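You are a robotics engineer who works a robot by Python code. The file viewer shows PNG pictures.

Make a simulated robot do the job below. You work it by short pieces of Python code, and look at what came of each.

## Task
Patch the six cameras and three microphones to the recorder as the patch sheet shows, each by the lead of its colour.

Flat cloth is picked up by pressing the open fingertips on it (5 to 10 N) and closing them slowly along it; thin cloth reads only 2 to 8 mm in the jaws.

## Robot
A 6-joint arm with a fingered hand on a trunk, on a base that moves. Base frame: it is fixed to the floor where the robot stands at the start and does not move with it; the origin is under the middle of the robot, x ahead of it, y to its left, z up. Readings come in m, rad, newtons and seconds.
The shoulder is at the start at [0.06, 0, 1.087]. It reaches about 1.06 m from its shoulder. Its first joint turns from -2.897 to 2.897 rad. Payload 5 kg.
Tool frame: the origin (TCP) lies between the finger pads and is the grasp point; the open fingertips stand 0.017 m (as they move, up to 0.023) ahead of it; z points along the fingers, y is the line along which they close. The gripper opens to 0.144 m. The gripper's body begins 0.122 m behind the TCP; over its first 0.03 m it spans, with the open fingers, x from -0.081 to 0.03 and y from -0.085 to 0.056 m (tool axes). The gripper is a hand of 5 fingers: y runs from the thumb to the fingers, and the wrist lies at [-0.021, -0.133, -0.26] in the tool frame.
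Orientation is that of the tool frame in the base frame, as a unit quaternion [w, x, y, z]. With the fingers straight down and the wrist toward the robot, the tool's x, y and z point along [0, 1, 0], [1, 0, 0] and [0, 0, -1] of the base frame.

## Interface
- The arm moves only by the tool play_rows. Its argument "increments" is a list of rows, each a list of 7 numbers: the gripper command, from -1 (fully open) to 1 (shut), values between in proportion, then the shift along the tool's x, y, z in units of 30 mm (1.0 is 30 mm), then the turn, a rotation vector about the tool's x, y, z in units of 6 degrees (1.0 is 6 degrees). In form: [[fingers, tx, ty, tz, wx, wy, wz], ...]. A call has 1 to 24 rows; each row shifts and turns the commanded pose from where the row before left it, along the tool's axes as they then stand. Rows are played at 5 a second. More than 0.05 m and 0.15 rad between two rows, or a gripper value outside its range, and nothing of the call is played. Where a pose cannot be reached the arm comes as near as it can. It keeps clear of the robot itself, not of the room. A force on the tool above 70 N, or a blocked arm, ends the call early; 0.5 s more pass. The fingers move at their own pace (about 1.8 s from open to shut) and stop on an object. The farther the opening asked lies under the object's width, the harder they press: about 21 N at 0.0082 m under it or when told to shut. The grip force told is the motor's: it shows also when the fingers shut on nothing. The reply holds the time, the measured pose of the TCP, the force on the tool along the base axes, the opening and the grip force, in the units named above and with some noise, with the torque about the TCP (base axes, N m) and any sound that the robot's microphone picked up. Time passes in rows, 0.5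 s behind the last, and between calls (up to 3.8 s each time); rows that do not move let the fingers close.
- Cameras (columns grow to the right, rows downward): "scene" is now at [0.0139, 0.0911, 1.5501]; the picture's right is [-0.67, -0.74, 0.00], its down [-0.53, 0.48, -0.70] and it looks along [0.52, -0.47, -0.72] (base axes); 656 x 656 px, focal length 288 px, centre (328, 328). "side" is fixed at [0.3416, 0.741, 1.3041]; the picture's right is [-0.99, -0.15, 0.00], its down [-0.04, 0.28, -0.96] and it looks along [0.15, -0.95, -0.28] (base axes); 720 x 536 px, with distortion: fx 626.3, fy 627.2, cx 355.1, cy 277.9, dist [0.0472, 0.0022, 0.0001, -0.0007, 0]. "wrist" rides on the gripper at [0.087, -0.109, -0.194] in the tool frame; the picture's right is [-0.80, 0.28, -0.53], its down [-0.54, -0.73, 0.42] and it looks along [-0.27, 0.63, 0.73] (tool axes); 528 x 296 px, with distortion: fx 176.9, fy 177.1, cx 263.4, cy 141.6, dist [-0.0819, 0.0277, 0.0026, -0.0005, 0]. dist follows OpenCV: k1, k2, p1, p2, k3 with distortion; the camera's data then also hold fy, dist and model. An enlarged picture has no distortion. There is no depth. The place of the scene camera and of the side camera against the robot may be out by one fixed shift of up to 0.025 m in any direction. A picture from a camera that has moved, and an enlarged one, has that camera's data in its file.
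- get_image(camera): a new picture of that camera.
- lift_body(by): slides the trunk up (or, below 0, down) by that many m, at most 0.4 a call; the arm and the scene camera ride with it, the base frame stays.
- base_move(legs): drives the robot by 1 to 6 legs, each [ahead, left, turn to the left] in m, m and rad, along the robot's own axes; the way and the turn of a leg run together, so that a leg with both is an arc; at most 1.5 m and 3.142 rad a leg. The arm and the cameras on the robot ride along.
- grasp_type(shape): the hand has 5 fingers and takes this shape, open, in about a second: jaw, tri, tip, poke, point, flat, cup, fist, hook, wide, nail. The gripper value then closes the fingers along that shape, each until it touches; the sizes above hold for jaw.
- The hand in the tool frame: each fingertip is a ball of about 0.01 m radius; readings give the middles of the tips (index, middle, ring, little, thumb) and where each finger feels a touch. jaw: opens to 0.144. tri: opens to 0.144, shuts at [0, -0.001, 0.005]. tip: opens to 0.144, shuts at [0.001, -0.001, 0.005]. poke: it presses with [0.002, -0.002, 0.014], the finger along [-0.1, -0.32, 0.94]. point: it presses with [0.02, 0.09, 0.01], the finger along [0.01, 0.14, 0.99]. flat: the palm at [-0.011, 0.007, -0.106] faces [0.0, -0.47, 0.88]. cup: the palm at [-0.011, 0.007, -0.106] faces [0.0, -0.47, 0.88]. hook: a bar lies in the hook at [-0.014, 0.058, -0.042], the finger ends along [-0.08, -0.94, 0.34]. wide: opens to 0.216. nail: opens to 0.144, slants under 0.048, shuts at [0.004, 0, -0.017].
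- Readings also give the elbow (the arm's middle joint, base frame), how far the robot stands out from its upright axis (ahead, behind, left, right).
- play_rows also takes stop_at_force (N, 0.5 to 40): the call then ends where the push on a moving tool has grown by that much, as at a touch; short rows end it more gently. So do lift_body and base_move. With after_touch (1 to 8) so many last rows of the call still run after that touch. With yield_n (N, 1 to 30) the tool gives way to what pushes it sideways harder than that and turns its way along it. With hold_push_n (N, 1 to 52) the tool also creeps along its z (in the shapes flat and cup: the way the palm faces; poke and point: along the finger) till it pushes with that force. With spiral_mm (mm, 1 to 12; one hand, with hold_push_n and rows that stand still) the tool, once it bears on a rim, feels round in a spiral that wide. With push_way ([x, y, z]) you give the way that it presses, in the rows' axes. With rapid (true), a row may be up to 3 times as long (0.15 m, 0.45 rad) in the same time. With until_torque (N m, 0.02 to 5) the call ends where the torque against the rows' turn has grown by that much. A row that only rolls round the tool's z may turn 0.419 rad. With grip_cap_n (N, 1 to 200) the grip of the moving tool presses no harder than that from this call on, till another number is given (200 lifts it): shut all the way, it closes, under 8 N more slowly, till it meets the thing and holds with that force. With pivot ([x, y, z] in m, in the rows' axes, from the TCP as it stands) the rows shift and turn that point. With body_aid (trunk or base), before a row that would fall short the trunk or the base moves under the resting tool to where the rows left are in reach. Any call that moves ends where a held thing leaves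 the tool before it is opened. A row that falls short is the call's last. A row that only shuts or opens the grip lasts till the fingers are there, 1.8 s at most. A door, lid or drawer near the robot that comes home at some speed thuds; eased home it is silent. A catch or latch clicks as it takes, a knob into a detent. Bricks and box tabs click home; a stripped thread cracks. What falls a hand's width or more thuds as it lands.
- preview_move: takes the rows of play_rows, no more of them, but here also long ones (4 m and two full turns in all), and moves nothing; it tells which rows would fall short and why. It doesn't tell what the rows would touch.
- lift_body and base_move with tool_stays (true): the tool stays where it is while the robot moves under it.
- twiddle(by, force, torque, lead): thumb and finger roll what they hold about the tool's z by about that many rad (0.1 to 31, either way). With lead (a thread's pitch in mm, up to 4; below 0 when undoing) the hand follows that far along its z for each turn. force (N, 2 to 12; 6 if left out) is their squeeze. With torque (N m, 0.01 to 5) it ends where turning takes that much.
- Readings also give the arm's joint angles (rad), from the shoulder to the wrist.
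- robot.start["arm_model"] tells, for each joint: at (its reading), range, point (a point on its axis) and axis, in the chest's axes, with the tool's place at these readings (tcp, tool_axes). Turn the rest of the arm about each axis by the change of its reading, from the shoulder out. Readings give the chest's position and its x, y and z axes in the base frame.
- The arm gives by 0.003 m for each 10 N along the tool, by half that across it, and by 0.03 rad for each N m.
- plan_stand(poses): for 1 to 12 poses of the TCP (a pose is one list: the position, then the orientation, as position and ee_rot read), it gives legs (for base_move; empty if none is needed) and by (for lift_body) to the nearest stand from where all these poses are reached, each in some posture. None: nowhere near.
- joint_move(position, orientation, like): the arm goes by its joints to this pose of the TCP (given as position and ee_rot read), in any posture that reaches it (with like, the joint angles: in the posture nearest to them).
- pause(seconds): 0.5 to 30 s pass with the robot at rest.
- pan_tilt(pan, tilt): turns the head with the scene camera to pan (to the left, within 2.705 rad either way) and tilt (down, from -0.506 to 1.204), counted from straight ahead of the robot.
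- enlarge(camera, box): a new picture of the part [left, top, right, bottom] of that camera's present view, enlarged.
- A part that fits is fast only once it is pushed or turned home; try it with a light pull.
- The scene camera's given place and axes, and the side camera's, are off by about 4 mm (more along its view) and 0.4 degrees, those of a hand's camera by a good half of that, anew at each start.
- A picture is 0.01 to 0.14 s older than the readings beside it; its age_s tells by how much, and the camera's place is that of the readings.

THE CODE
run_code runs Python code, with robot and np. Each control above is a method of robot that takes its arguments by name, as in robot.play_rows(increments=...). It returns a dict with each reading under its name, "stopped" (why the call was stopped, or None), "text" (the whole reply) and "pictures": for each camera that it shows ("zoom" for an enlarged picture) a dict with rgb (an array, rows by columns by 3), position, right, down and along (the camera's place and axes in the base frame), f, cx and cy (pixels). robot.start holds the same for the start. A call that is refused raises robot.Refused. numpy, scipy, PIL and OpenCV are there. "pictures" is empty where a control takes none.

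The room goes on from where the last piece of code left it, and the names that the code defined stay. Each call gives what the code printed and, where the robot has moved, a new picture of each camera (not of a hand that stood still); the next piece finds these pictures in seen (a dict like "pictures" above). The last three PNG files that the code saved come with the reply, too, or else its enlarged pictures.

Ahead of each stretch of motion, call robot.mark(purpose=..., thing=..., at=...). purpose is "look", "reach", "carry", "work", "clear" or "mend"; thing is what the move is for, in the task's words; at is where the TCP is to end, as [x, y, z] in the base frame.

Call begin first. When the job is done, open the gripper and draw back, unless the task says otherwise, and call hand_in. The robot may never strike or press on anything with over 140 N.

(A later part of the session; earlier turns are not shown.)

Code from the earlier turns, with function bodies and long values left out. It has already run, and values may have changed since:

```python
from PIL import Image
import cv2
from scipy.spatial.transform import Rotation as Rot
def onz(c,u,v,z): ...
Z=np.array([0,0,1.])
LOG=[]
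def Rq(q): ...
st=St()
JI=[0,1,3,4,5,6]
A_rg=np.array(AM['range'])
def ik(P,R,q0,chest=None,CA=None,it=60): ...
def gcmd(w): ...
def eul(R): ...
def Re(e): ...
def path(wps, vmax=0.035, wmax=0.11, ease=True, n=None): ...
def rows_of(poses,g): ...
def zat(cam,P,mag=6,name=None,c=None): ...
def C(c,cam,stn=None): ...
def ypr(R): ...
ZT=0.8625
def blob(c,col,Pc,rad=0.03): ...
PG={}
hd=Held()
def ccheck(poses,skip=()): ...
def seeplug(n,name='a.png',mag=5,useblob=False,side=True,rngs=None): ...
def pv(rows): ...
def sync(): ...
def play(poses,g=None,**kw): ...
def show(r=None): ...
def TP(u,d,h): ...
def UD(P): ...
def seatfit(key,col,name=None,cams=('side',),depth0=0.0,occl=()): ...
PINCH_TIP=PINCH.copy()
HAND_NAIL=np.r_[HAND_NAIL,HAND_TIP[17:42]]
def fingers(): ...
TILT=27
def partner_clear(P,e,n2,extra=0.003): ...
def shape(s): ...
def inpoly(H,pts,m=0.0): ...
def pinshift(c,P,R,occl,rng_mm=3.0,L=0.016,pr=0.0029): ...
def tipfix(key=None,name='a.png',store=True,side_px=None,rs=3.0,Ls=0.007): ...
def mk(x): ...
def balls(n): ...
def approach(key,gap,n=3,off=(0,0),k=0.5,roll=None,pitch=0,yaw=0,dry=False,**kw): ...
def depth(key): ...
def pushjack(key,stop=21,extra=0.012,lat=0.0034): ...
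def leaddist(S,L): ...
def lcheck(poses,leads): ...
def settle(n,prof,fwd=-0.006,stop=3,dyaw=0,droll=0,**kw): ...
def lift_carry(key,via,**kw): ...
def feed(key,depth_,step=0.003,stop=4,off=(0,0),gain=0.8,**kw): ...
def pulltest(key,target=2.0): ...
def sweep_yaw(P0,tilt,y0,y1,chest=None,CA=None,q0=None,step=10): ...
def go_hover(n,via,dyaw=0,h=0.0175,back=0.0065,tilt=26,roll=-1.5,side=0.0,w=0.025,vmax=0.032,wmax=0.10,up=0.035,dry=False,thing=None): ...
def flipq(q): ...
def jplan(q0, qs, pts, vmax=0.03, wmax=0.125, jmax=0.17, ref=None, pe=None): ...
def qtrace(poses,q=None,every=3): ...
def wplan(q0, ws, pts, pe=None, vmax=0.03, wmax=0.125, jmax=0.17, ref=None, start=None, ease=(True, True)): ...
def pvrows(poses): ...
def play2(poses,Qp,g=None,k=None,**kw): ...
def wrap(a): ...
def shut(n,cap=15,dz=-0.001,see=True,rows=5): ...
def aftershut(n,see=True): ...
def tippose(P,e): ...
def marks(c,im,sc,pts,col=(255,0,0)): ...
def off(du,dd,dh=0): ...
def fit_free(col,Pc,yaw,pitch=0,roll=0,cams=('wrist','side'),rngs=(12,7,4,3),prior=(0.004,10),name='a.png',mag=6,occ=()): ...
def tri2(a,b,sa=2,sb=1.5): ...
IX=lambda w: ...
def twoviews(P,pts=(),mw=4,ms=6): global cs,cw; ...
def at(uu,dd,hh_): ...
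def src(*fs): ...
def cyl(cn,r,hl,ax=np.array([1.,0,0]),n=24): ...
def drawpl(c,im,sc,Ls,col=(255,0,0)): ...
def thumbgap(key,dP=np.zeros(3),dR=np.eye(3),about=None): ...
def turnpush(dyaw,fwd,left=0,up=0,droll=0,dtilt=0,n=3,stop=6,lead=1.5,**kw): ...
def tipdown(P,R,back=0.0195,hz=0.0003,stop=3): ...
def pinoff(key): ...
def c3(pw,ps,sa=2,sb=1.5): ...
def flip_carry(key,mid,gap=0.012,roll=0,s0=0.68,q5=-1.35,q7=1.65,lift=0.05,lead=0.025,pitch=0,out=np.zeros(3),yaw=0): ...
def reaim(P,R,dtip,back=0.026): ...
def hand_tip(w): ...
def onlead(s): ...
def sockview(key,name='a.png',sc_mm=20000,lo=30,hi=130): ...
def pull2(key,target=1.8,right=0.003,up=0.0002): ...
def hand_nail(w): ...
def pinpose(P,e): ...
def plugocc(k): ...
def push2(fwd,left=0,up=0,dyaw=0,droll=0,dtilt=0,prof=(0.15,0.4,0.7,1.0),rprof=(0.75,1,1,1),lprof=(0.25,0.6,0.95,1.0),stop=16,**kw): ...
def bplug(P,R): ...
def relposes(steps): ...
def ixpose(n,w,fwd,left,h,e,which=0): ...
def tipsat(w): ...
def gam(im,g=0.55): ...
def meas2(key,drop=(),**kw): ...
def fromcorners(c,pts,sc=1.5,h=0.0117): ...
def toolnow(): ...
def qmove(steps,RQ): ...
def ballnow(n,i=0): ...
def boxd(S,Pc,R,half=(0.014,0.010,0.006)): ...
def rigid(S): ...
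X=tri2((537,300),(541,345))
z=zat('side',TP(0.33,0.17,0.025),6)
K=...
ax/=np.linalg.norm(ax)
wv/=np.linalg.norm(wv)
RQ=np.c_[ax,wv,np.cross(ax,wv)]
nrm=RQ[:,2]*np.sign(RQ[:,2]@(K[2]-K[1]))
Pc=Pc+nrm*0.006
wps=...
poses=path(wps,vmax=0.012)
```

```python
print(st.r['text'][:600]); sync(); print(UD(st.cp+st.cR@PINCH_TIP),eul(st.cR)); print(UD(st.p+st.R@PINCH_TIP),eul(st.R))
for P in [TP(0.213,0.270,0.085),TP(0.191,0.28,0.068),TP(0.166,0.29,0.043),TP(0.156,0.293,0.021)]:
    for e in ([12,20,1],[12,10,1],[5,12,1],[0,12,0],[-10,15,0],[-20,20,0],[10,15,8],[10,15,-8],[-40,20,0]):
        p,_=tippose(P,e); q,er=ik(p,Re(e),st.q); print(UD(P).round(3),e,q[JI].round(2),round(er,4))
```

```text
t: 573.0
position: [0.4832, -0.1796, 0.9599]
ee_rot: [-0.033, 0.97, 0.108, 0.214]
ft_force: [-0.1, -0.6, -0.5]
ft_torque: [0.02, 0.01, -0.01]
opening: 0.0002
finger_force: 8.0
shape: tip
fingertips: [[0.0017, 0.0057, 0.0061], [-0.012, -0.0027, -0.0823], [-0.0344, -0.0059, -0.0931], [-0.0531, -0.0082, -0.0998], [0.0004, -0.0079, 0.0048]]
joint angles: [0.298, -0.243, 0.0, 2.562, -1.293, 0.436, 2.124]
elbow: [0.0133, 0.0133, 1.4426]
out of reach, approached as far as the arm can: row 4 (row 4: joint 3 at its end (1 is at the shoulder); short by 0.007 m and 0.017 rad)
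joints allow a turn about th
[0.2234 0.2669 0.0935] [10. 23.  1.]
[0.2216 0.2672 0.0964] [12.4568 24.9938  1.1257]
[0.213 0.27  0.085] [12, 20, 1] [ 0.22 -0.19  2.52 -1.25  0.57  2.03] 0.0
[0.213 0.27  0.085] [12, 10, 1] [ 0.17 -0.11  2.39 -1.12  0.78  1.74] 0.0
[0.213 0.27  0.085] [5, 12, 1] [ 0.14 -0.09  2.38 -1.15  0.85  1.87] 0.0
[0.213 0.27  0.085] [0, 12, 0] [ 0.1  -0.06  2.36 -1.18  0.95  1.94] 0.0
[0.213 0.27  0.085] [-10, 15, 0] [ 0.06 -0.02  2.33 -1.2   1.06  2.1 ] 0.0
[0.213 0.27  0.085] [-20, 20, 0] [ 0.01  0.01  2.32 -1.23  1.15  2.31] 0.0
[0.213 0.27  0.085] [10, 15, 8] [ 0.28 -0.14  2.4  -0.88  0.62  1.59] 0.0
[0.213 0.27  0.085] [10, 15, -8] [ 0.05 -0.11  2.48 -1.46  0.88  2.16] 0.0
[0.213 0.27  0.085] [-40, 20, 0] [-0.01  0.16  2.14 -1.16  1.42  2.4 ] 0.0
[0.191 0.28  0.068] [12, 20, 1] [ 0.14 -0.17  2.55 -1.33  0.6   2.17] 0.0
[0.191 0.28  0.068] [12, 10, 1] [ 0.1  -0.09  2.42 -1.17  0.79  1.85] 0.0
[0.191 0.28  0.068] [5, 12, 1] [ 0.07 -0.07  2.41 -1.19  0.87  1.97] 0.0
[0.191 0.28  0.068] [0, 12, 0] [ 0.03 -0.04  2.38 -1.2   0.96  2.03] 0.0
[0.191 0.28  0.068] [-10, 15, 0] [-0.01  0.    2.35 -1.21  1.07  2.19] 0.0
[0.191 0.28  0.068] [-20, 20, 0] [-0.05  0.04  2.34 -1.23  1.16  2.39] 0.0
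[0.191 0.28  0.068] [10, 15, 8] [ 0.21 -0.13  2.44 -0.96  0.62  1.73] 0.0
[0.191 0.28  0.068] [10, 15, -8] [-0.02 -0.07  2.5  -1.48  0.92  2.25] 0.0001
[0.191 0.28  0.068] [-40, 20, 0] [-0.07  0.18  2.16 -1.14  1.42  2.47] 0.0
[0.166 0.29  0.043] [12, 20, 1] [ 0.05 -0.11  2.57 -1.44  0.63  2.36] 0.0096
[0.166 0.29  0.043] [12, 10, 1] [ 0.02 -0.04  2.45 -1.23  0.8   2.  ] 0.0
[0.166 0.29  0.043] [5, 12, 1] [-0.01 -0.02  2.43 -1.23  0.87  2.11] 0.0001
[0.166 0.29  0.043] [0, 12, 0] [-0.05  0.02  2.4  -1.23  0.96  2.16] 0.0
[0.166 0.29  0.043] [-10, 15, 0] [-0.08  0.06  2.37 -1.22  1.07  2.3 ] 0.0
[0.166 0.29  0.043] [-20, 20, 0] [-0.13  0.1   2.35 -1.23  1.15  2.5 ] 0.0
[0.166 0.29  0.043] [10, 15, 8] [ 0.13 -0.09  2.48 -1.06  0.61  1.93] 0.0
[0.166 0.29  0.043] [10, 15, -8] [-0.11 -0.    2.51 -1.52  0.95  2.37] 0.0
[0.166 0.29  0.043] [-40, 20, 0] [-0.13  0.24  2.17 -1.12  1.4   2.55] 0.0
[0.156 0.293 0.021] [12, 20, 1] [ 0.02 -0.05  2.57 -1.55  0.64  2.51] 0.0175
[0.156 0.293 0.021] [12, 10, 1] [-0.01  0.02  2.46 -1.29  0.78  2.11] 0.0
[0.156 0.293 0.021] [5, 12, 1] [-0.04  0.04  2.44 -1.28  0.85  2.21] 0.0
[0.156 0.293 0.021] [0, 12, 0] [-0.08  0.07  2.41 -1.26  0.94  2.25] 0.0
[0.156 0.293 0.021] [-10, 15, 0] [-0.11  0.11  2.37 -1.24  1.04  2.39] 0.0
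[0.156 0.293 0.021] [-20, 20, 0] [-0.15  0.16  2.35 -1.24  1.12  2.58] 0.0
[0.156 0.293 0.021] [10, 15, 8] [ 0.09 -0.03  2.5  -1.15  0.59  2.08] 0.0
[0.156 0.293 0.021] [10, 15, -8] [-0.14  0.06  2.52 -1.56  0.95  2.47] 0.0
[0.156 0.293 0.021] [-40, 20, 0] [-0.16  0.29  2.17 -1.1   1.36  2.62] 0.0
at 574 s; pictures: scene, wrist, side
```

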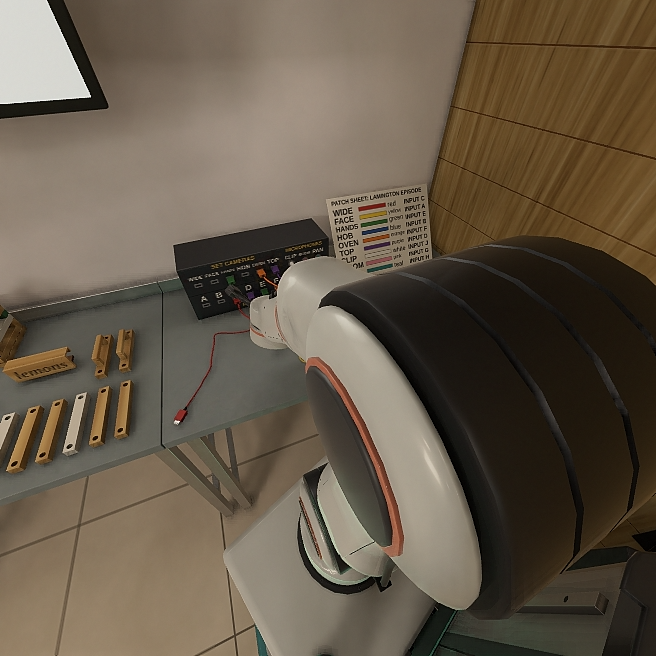

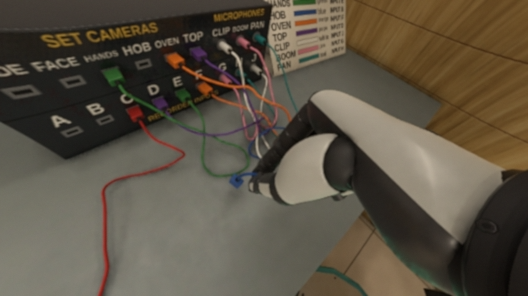

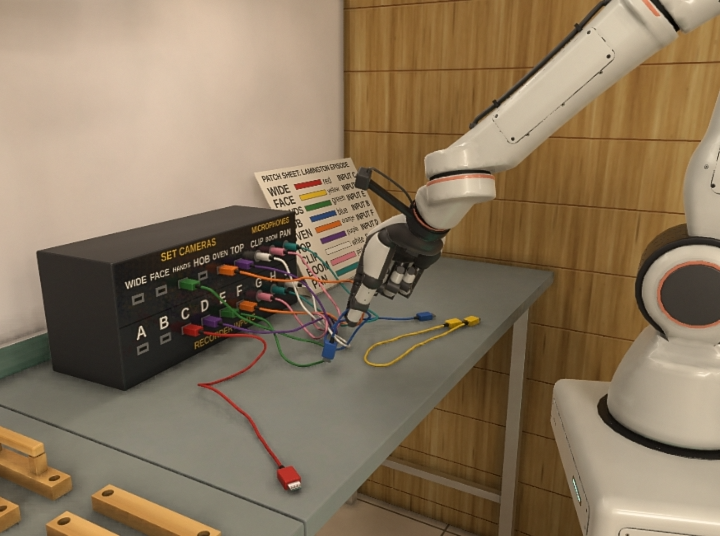

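```python
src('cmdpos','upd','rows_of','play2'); print(st.r['text'][560:])
for k in (2,3,4): print(UD(poses[k][0]+poses[k][1]@PINCH_TIP),eul(poses[k][1]))
print(robot.preview_move(increments=[[1,0,0,0,0,0,0]])['text'])
```

```text
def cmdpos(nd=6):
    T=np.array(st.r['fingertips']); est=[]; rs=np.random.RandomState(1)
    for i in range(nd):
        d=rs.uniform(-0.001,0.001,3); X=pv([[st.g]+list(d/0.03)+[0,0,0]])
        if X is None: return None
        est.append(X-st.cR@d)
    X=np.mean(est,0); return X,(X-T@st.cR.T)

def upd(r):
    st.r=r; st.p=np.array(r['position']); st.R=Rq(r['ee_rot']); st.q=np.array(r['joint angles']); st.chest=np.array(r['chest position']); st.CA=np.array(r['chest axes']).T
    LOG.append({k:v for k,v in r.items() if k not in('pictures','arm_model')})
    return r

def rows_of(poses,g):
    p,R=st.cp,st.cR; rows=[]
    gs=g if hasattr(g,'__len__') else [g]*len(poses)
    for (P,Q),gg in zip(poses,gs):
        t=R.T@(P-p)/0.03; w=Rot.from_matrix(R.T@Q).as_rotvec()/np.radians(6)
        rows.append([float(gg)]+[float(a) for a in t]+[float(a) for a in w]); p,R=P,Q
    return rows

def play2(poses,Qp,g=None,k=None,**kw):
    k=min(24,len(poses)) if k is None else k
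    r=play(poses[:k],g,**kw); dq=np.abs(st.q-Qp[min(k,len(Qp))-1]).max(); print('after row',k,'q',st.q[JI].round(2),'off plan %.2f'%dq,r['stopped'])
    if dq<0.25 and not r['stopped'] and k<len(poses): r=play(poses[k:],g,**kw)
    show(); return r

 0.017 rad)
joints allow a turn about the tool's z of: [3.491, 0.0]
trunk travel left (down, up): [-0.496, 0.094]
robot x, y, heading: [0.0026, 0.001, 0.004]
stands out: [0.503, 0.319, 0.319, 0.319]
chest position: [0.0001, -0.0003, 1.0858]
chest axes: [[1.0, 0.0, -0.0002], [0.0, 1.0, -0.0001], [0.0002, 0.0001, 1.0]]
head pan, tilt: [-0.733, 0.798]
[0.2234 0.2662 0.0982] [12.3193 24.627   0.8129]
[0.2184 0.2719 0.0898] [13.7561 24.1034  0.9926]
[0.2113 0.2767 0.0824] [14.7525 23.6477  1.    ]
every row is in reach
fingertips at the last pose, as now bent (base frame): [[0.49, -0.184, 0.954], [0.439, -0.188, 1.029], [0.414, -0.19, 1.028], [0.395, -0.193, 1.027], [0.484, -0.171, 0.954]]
at 574 s; pictures: scene, wrist, side
```

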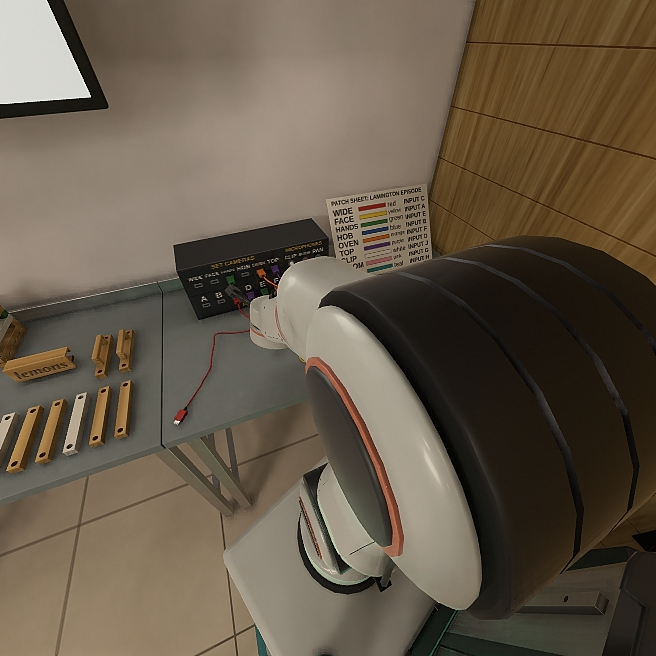

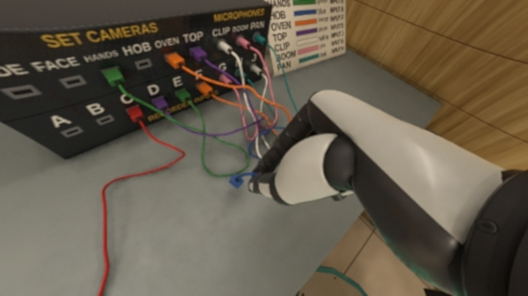

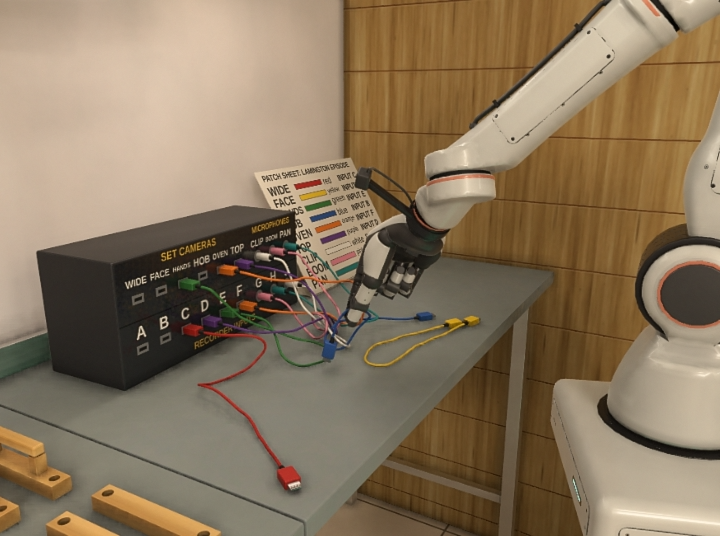

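```python
def syncR():
    base=np.array([0.05,0,0]); ds=[base,base+[0.15,0,0],base+[0.15,0.15,0],base+[0.15,-0.12,0.0],base+[0.12,0,0.1],base+[0.1,0,-0.1]]; A=[];B=[]
    for d in ds:
        X=pv([[st.g]+list(d/0.03)+[0,0,0]])
        if X is not None: A.append(d);B.append(X.mean(0))
    A=np.array(A);B=np.array(B); Rm=Rot.align_vectors(B-B.mean(0),A-A.mean(0))[0].as_matrix(); st.cR=Rm; sync(); return len(A)
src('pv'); print(syncR(),eul(st.cR),UD(st.cp+st.cR@PINCH_TIP))
wps=[tippose(TP(0.213,0.272,0.084),[12,19,1]),tippose(TP(0.191,0.284,0.067),[11,15,1]),tippose(TP(0.167,0.295,0.043),[5,13,0]),tippose(TP(0.157,0.298,0.021),[-2,13,0])]
poses=path(wps,vmax=0.012,wmax=0.06)
ccheck(poses); print(robot.preview_move(increments=rows_of(poses,1))['text'][:200])
```

```text
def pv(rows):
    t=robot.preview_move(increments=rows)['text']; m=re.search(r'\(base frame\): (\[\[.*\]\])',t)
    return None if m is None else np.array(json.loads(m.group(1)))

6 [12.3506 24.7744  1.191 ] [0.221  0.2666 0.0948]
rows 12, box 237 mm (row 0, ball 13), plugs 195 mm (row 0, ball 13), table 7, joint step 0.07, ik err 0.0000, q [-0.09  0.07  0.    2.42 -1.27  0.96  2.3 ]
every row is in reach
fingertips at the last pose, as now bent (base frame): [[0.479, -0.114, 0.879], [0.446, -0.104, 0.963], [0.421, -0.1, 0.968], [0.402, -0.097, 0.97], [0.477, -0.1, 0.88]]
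at 574 s; pictures: scene, wrist, side
```

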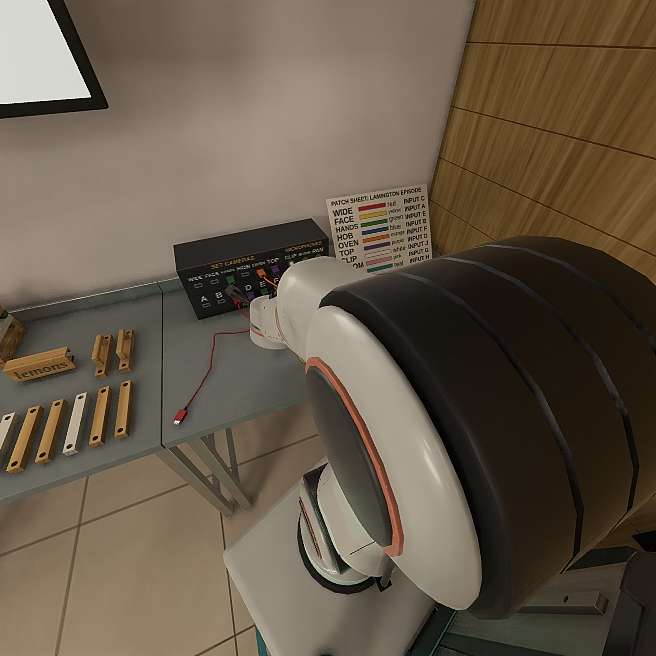

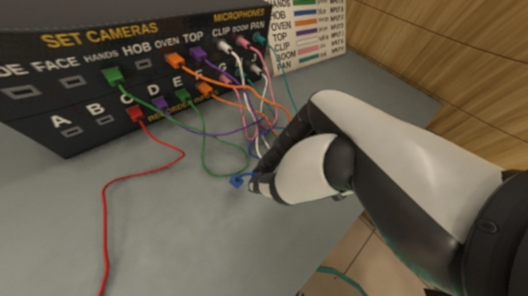

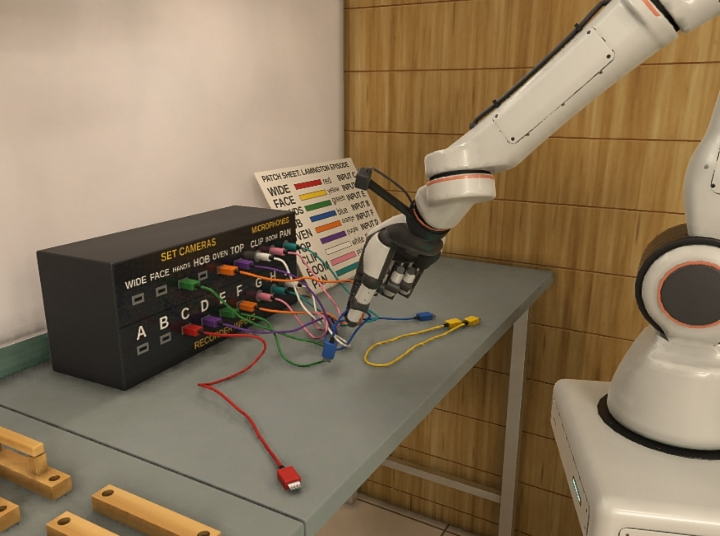

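```python
wps[-1]=tippose(TP(0.157,0.298,0.023),[-2,13,0])
poses=path(wps,vmax=0.012,wmax=0.06)
robot.mark(purpose='mend',thing='blue plug, laid flat on the table',at=list(poses[-1][0]))
r=play(poses,g=1); show()
twoviews(TP(0.19,0.26,0.02),[],mw=2,ms=3)
```

```text
t 576.4 p [ 0.4759 -0.1069  0.888 ] eul [-1.6 13.   0.1] | off cmd (in,right,up) -0.1 -0.9 1.0 | F back 0.0 right -0.4 up -0.2 | open 0.0002 grip 8.1
  tips [0.0017, 0.0057, 0.0061] [0.0004, -0.0079, 0.0048] touch None q [-0.08   0.058  2.428 -1.262  0.951  2.288]
at 577 s; pictures: scene, wrist, side, a.png, b.png
```

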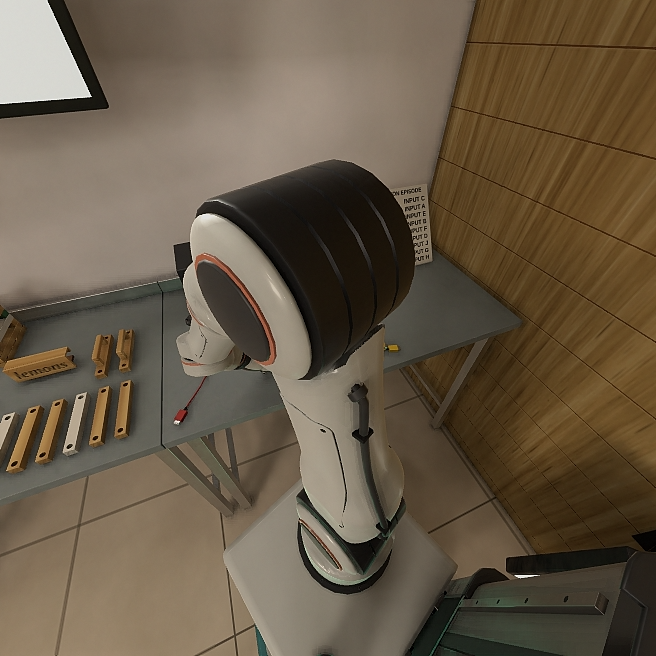

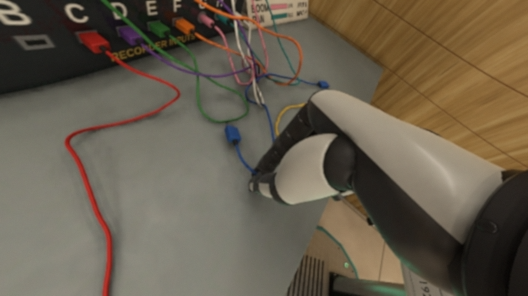

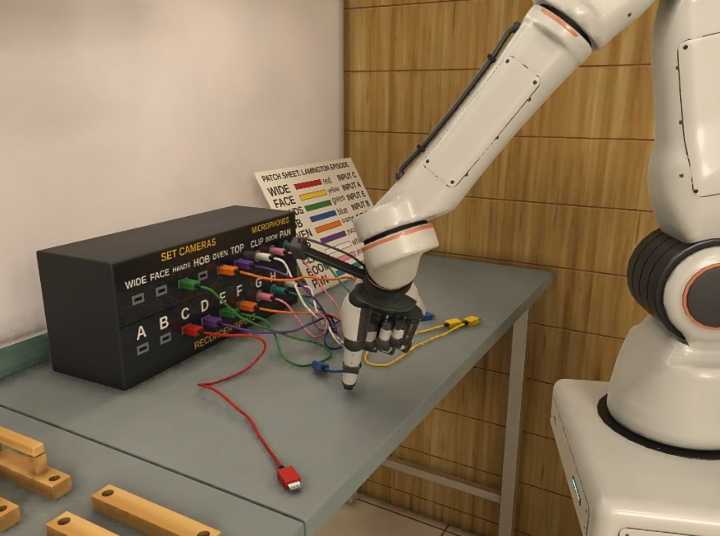

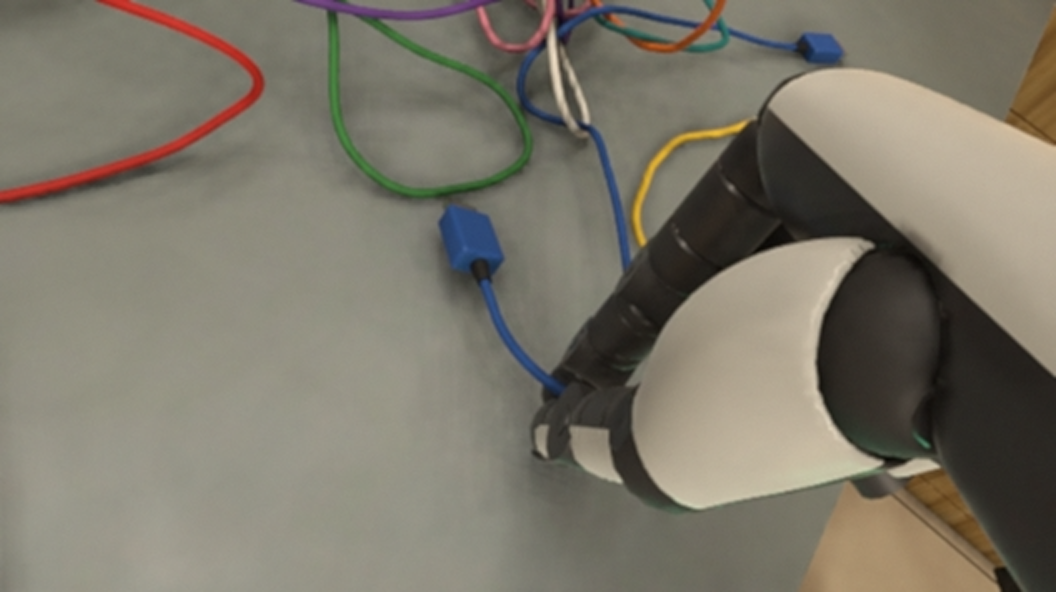

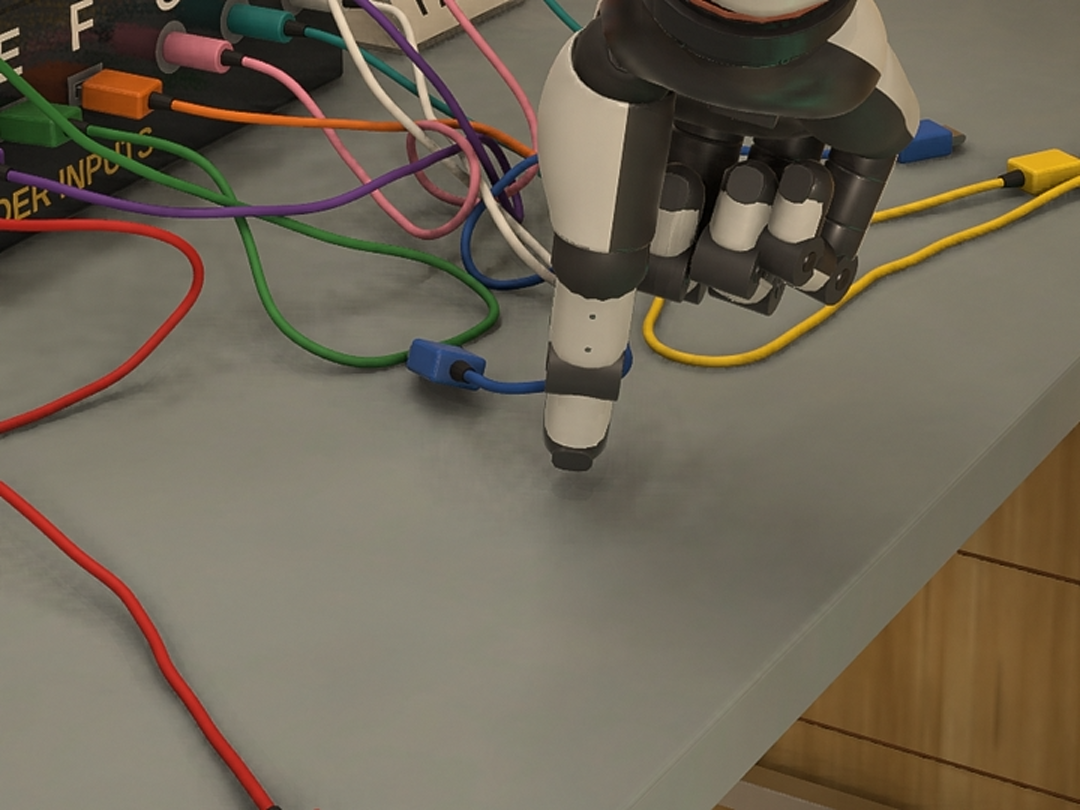

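```python
sync(); y=st.cR[:,1]*[1,1,0]
ws_=[0.012,0.026,0.040,0.054,0.062]
poses=[(st.cp-y*(w/2+0.002)+Z*0.001*i,st.cR) for i,w in enumerate(ws_)]
ccheck(poses)
robot.mark(purpose='clear',thing='blue lead',at=list(poses[-1][0]))
r=play(poses,g=[gcmd(w) for w in ws_]); show()
twoviews(TP(0.19,0.26,0.02),[],mw=2,ms=3)
```

```text
rows 5, box 277 mm (row 0, ball 13), plugs 236 mm (row 0, ball 13), table 9, joint step 0.03, ik err 0.0001, q [-0.18  0.06  0.    2.41 -1.23  1.03  2.3 ]
t 578.0 p [ 0.4766 -0.0745  0.8923] eul [-1.9 13.  -0.1] | off cmd (in,right,up) -0.2 -0.4 1.3 | F back 1.0 right 0.7 up 0.2 | open 0.0354 grip 0.0
  tips [0.0, 0.0275, 0.0048] [0.0002, -0.0283, 0.004] touch None q [-0.178  0.065  2.407 -1.229  1.023  2.297]
at 578 s; pictures: scene, wrist, side, a.png, b.png
```

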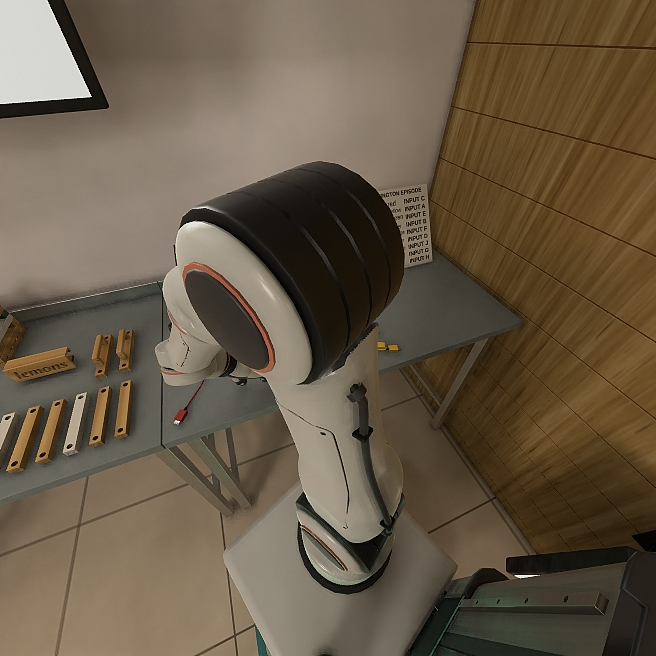

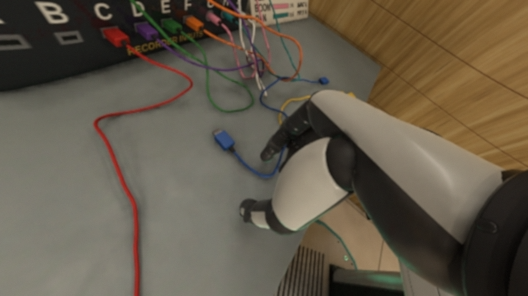

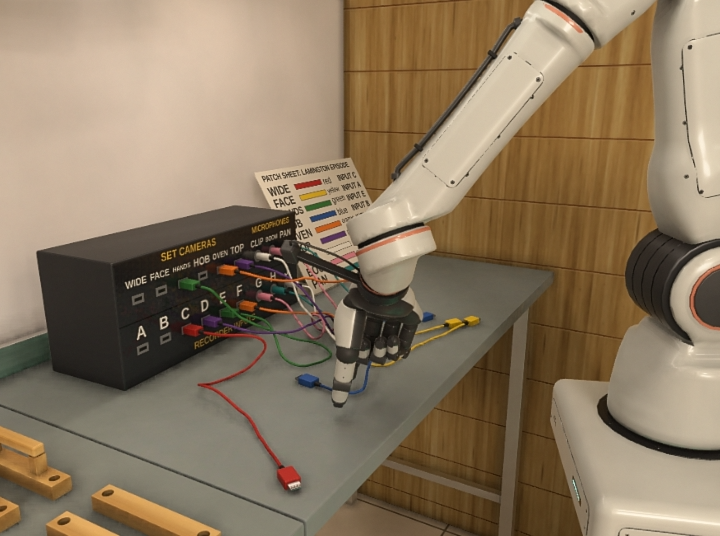

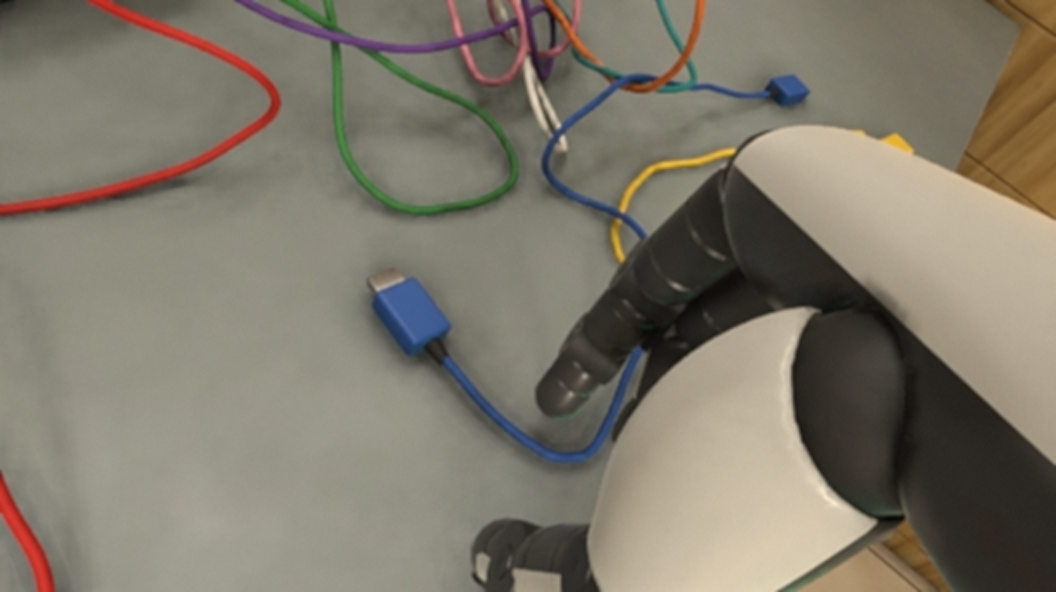

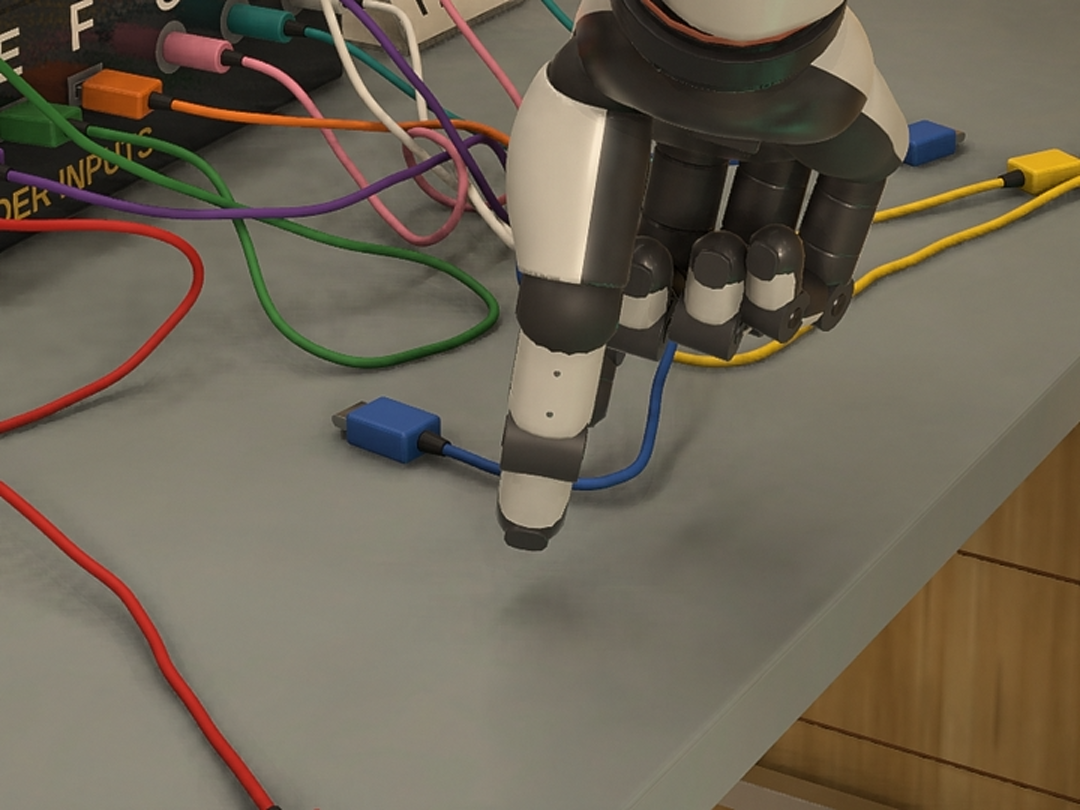

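```python
z=zat('wrist',TP(0.34,0.17,0.03),4); Image.fromarray(cv2.resize(z['rgb'],None,fx=2,fy=2,interpolation=cv2.INTER_CUBIC)).save('a.png')
z=zat('side',TP(0.26,0.05,0.09),6); Image.fromarray(cv2.resize(z['rgb'],None,fx=1.5,fy=1.5,interpolation=cv2.INTER_CUBIC)).save('b.png')
```

```text
at 578 s; pictures: a.png, b.png
```

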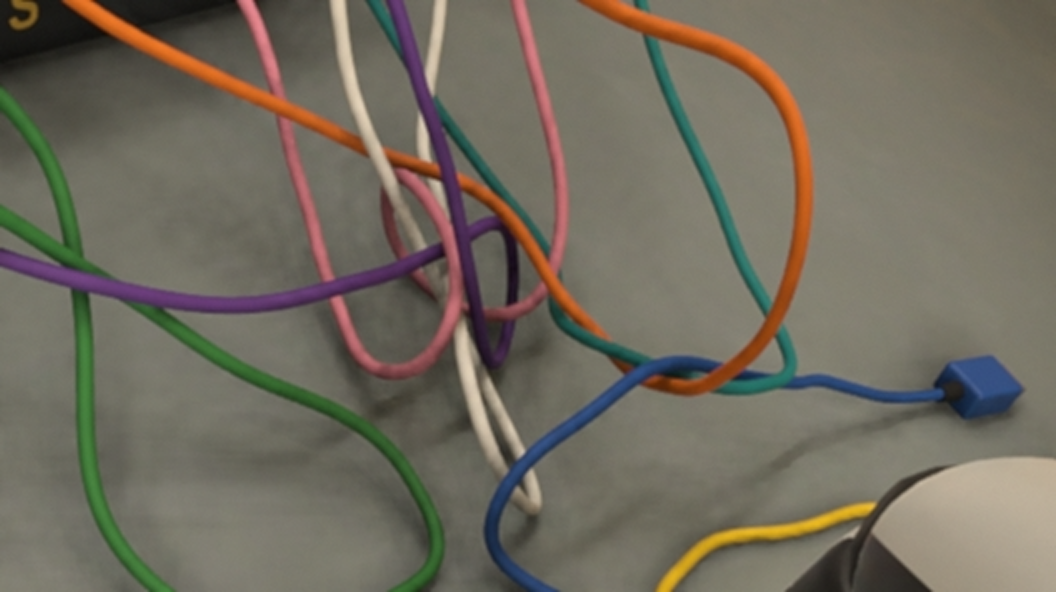

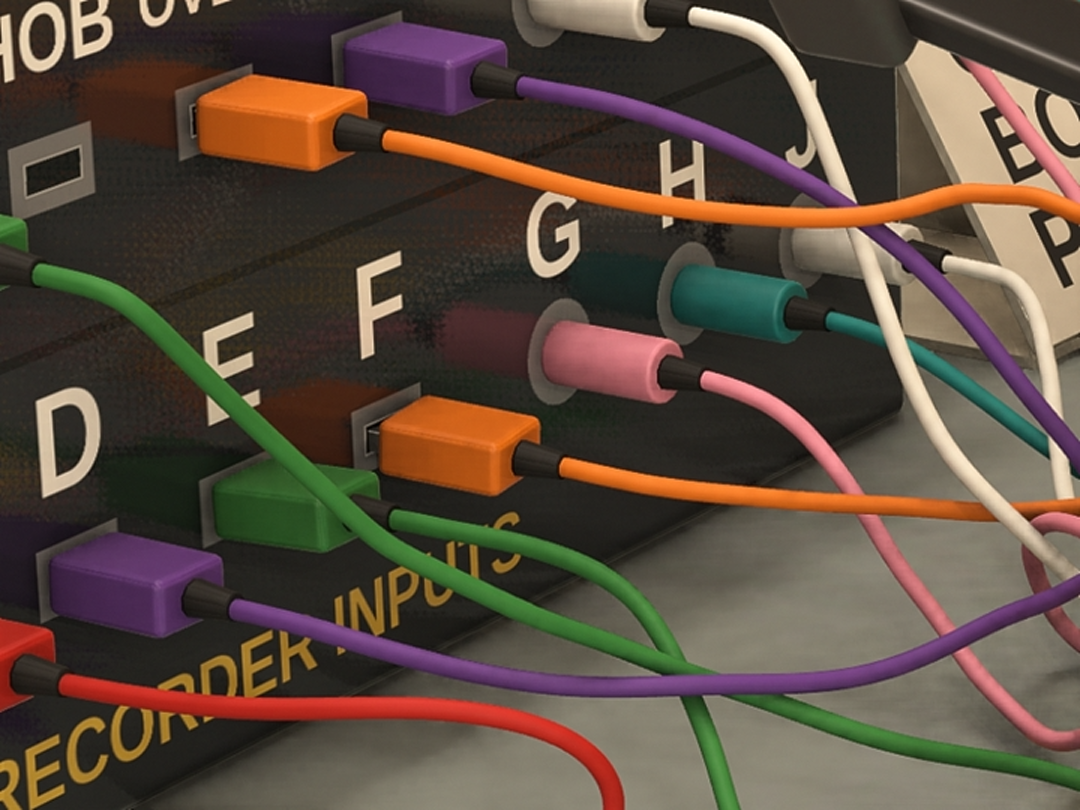

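```python
def seatall(keys,name='a.png'):
    COL=dict(U1='red',L3='red',U2='yellow',L1='yellow',U3='green',L5='green',U4='blue',L2='blue',U5='orange',L6='orange',U6='purple',L4='purple',U7='white',L9='white',U8='pink',L7='pink',U9='teal',L8='teal')
    ims=[seatfit(k,COL[k]) for k in keys]
    while len(ims)%3: ims.append(ims[0]*0)
    Image.fromarray(np.concatenate([np.concatenate(ims[i:i+3],1) for i in range(0,len(ims),3)],0)).save(name)
seatall(['U5','L6','U6','L5','L4','U3'])
```

```text
U5 orange gap to panel 1.4 mm, right 0.0 up 0.2, yaw 5.5 pitch 1.7 roll -0.2 [90]
L6 orange gap to panel 2.8 mm, right 0.0 up 0.0, yaw 8.4 pitch 4.2 roll -0.6 [86]
U6 purple gap to panel 0.1 mm, right 0.0 up 0.1, yaw 0.1 pitch 1.9 roll 0.6 [85]
L5 green gap to panel 0.6 mm, right 0.0 up 0.5, yaw 0.3 pitch -2.7 roll 0.8 [81]
L4 purple gap to panel 0.5 mm, right 0.0 up 0.2, yaw -0.3 pitch 0.9 roll 1.4 [92]
U3 green gap to panel 0.8 mm, right 0.0 up 0.1, yaw -0.2 pitch 1.9 roll 0.0 [97]
at 578 s; pictures: a.png
```

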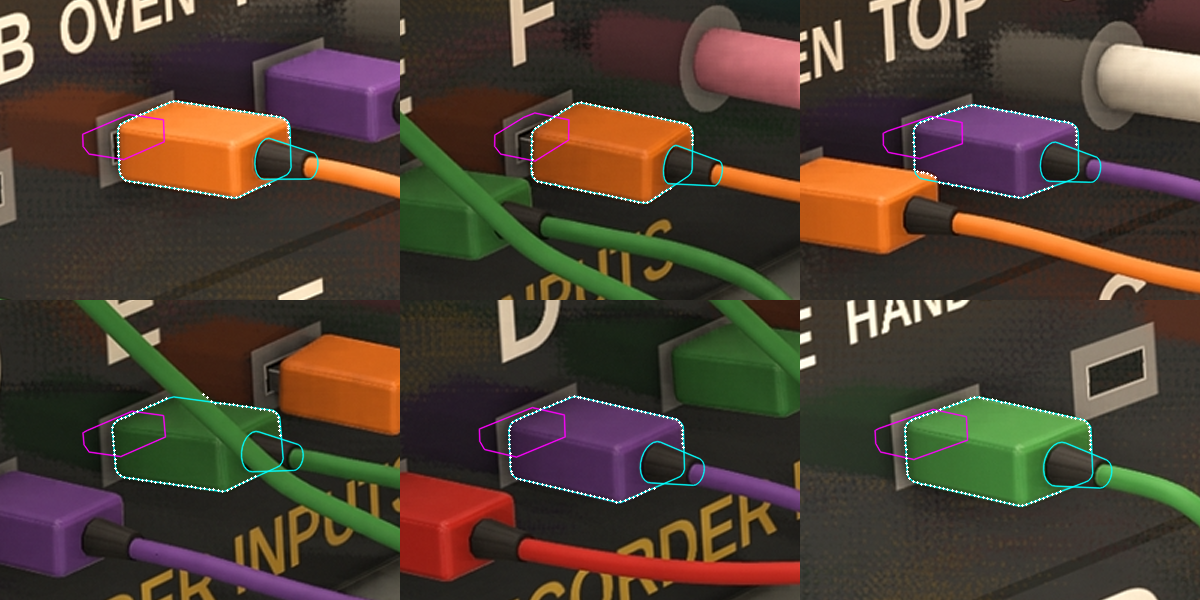

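```python
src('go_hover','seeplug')
c=C(zat('side',TP(0.17,0.235,0.006),6),'side'); b=blob(c,'blue',TP(0.17,0.235,0.006)); print(b); X=onz(c,*b,ZT+0.006); print(UD(X))
PG['blue1']=[X,-48]
seeplug('blue1')
```

```text
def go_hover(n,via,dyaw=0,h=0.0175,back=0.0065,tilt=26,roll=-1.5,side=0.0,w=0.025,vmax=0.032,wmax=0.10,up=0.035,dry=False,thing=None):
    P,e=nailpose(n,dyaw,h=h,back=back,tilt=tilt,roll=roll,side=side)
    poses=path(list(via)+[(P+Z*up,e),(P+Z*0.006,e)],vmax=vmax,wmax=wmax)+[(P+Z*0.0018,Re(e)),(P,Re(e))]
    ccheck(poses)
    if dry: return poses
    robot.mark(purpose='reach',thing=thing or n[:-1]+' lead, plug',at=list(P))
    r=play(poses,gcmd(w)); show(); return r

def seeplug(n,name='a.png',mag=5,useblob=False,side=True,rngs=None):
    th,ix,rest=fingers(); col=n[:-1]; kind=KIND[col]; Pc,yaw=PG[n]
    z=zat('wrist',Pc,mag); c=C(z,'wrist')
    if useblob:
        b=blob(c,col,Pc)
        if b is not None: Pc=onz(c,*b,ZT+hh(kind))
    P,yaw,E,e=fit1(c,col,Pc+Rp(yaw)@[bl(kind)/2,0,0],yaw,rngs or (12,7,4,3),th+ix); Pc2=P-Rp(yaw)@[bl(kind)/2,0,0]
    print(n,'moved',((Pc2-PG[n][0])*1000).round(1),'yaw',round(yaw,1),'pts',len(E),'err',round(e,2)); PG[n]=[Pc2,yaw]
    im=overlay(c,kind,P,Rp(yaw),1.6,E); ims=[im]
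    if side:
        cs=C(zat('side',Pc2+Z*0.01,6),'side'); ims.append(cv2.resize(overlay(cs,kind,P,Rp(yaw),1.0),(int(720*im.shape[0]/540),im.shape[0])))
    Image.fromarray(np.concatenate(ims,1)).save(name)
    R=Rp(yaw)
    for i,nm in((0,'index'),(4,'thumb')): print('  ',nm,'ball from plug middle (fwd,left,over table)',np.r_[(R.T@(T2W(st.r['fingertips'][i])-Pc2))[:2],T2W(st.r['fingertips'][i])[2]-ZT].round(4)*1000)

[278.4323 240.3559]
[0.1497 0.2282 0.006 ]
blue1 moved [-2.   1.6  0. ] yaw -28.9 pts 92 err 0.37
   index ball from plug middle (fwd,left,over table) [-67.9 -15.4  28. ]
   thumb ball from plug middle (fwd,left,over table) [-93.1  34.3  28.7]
at 578 s; pictures: a.png
```

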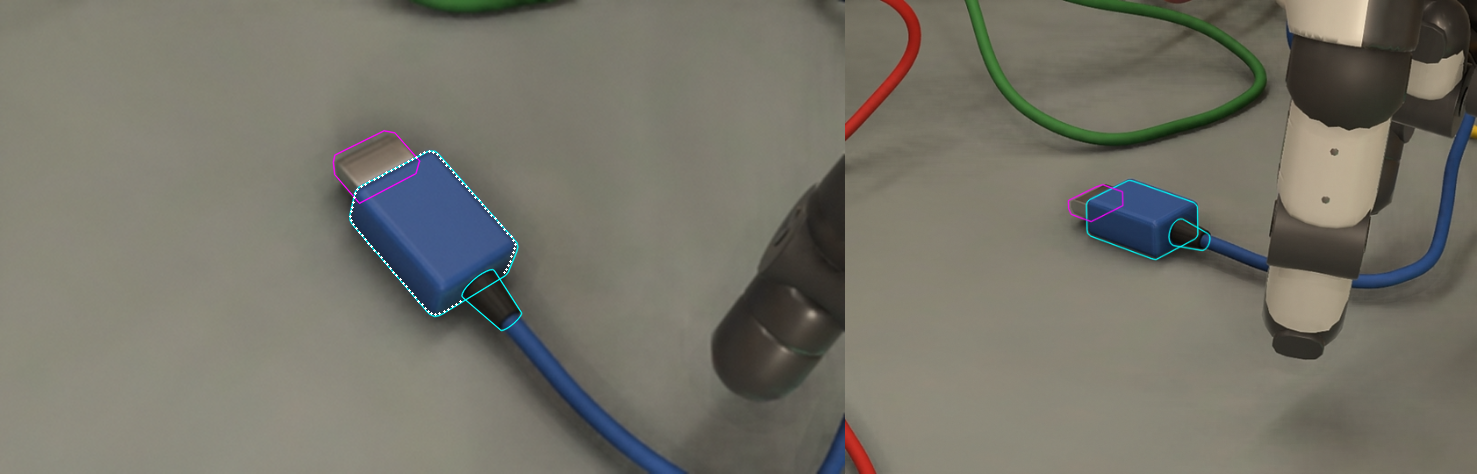

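```python
print(hd.col,hd.p*1000,ypr(Re([0,TILT,0])@hd.R),TILT)
print((HAND_NAIL[:16]*1000).round(1))
for l in LOG[-60:]:
    if l.get('shape')=='nail' and l['finger_force']>5: print(l['t'],eul(Rq(l['ee_rot'])).round(1),l['opening'],l['fingertips'][0],l['fingertips'][4],l['ft_force'])
```

```text
blue [19.4861 -1.6011 -2.7364] [1.5197 2.2588 1.5626] 27
[[   3.   -21.   -17.5   10. ]
 [   2.7  -31.3  -20.3   10.5]
 [   2.3  -41.7  -23.2   11. ]
 [   2.   -52.   -26.    11.5]
 [   1.   -53.   -42.    13. ]
 [   0.5  -53.   -57.5   14.5]
 [   0.   -53.   -73.    16. ]
 [   5.   -48.   -90.    20. ]
 [   6.5  -43.  -107.5   21. ]
 [   8.   -38.  -125.    22. ]
 [   2.    20.   -16.     9. ]
 [   2.    30.5  -21.     9.5]
 [   2.    41.   -26.    10. ]
 [   3.    52.   -40.    11. ]
 [   4.    62.   -55.    14. ]
 [   6.    56.   -72.    13. ]]
447.5 [ 5.7 23.6 -0. ] 0.0002 [0.0047, 0.0065, -0.0159] [0.0033, -0.0108, -0.0166] [0.2, -1.2, -0.6]
450.0 [42.  24.4  1.7] 0.0002 [0.0047, 0.0065, -0.0159] [0.0033, -0.0108, -0.0166] [-0.7, 0.1, 0.2]
462.6 [90.2 25.8 -1.7] 0.0145 [0.0038, 0.0166, -0.016] [0.0027, -0.0185, -0.0172] [0.7, 0.3, 2.4]
466.8 [ 4.1 19.  -2.2] 0.0132 [0.0037, 0.0169, -0.0144] [0.0027, -0.0185, -0.0172] [-0.8, -0.4, -0.8]
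469.0 [-26.9  25.2   0.8] 0.0137 [0.0036, 0.0174, -0.0156] [0.0027, -0.0185, -0.0172] [0.6, -0.6, -1.2]
469.9 [-24.5  24.7  -4.3] 0.0137 [0.0036, 0.0174, -0.0156] [0.0027, -0.0185, -0.0172] [-0.1, -0.5, -0.9]
471.6 [-24.8  24.9  -3.9] 0.0138 [0.0036, 0.0174, -0.0156] [0.0021, -0.0179, -0.0176] [-6.5, 1.5, 0.4]
472.9 [-26.2  24.7  -7.3] 0.0138 [0.0037, 0.0172, -0.0155] [-0.0006, -0.018, -0.0188] [-18.5, 2.5, 3.5]
473.8 [-26.   25.   -7.4] 0.013 [0.0037, 0.0172, -0.0155] [0.0016, -0.018, -0.0185] [-2.7, 2.2, 0.2]
498.1 [163.5  25.6  -2.3] 0.0145 [0.0049, 0.0168, -0.0167] [0.004, -0.0196, -0.0187] [-0.6, -0.6, 2.1]
503.4 [10.7 17.3 -1.9] 0.014 [0.0036, 0.0159, -0.0159] [0.0041, -0.0192, -0.0179] [1.1, -0.2, -0.2]
505.4 [-24.6  24.8  -0.9] 0.0124 [0.0042, 0.0156, -0.0149] [0.0028, -0.0206, -0.0175] [0.1, -0.1, -0.3]
506.7 [-21.7  25.4  -4.6] 0.0125 [0.0042, 0.0156, -0.0149] [0.0028, -0.0206, -0.0175] [-0.2, 0.5, 0.3]
508.5 [-21.7  25.4  -4.6] 0.0123 [0.0042, 0.0156, -0.0149] [0.0026, -0.0193, -0.0174] [-3.3, 2.0, 2.1]
532.8 [-101.8   25.7   -1.1] 0.0146 [0.0043, 0.0165, -0.0155] [0.004, -0.0197, -0.0189] [1.3, -0.6, 2.8]
538.6 [-24.3  24.5   0.3] 0.0132 [0.0038, 0.0168, -0.0137] [0.0039, -0.02, -0.0185] [0.4, 0.0, -1.0]
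540.5 [-20.7  18.1   0.8] 0.0137 [0.0039, 0.0155, -0.0151] [0.0039, -0.02, -0.0185] [-0.1, 0.4, 0.1]
541.4 [-18.4  16.9  -0.9] 0.0135 [0.0039, 0.0155, -0.0151] [0.0039, -0.02, -0.0185] [1.0, -0.9, -0.3]
542.9 [-18.5  17.   -0.8] 0.0137 [0.0044, 0.0166, -0.0163] [0.0025, -0.0183, -0.018] [-5.1, 0.3, 0.6]
543.9 [-18.2  17.2  -1. ] 0.0137 [0.0044, 0.0166, -0.0163] [0.0025, -0.0183, -0.018] [-6.3, 2.7, 5.3]
at 578 s; pictures: none, as the robot has not moved
```

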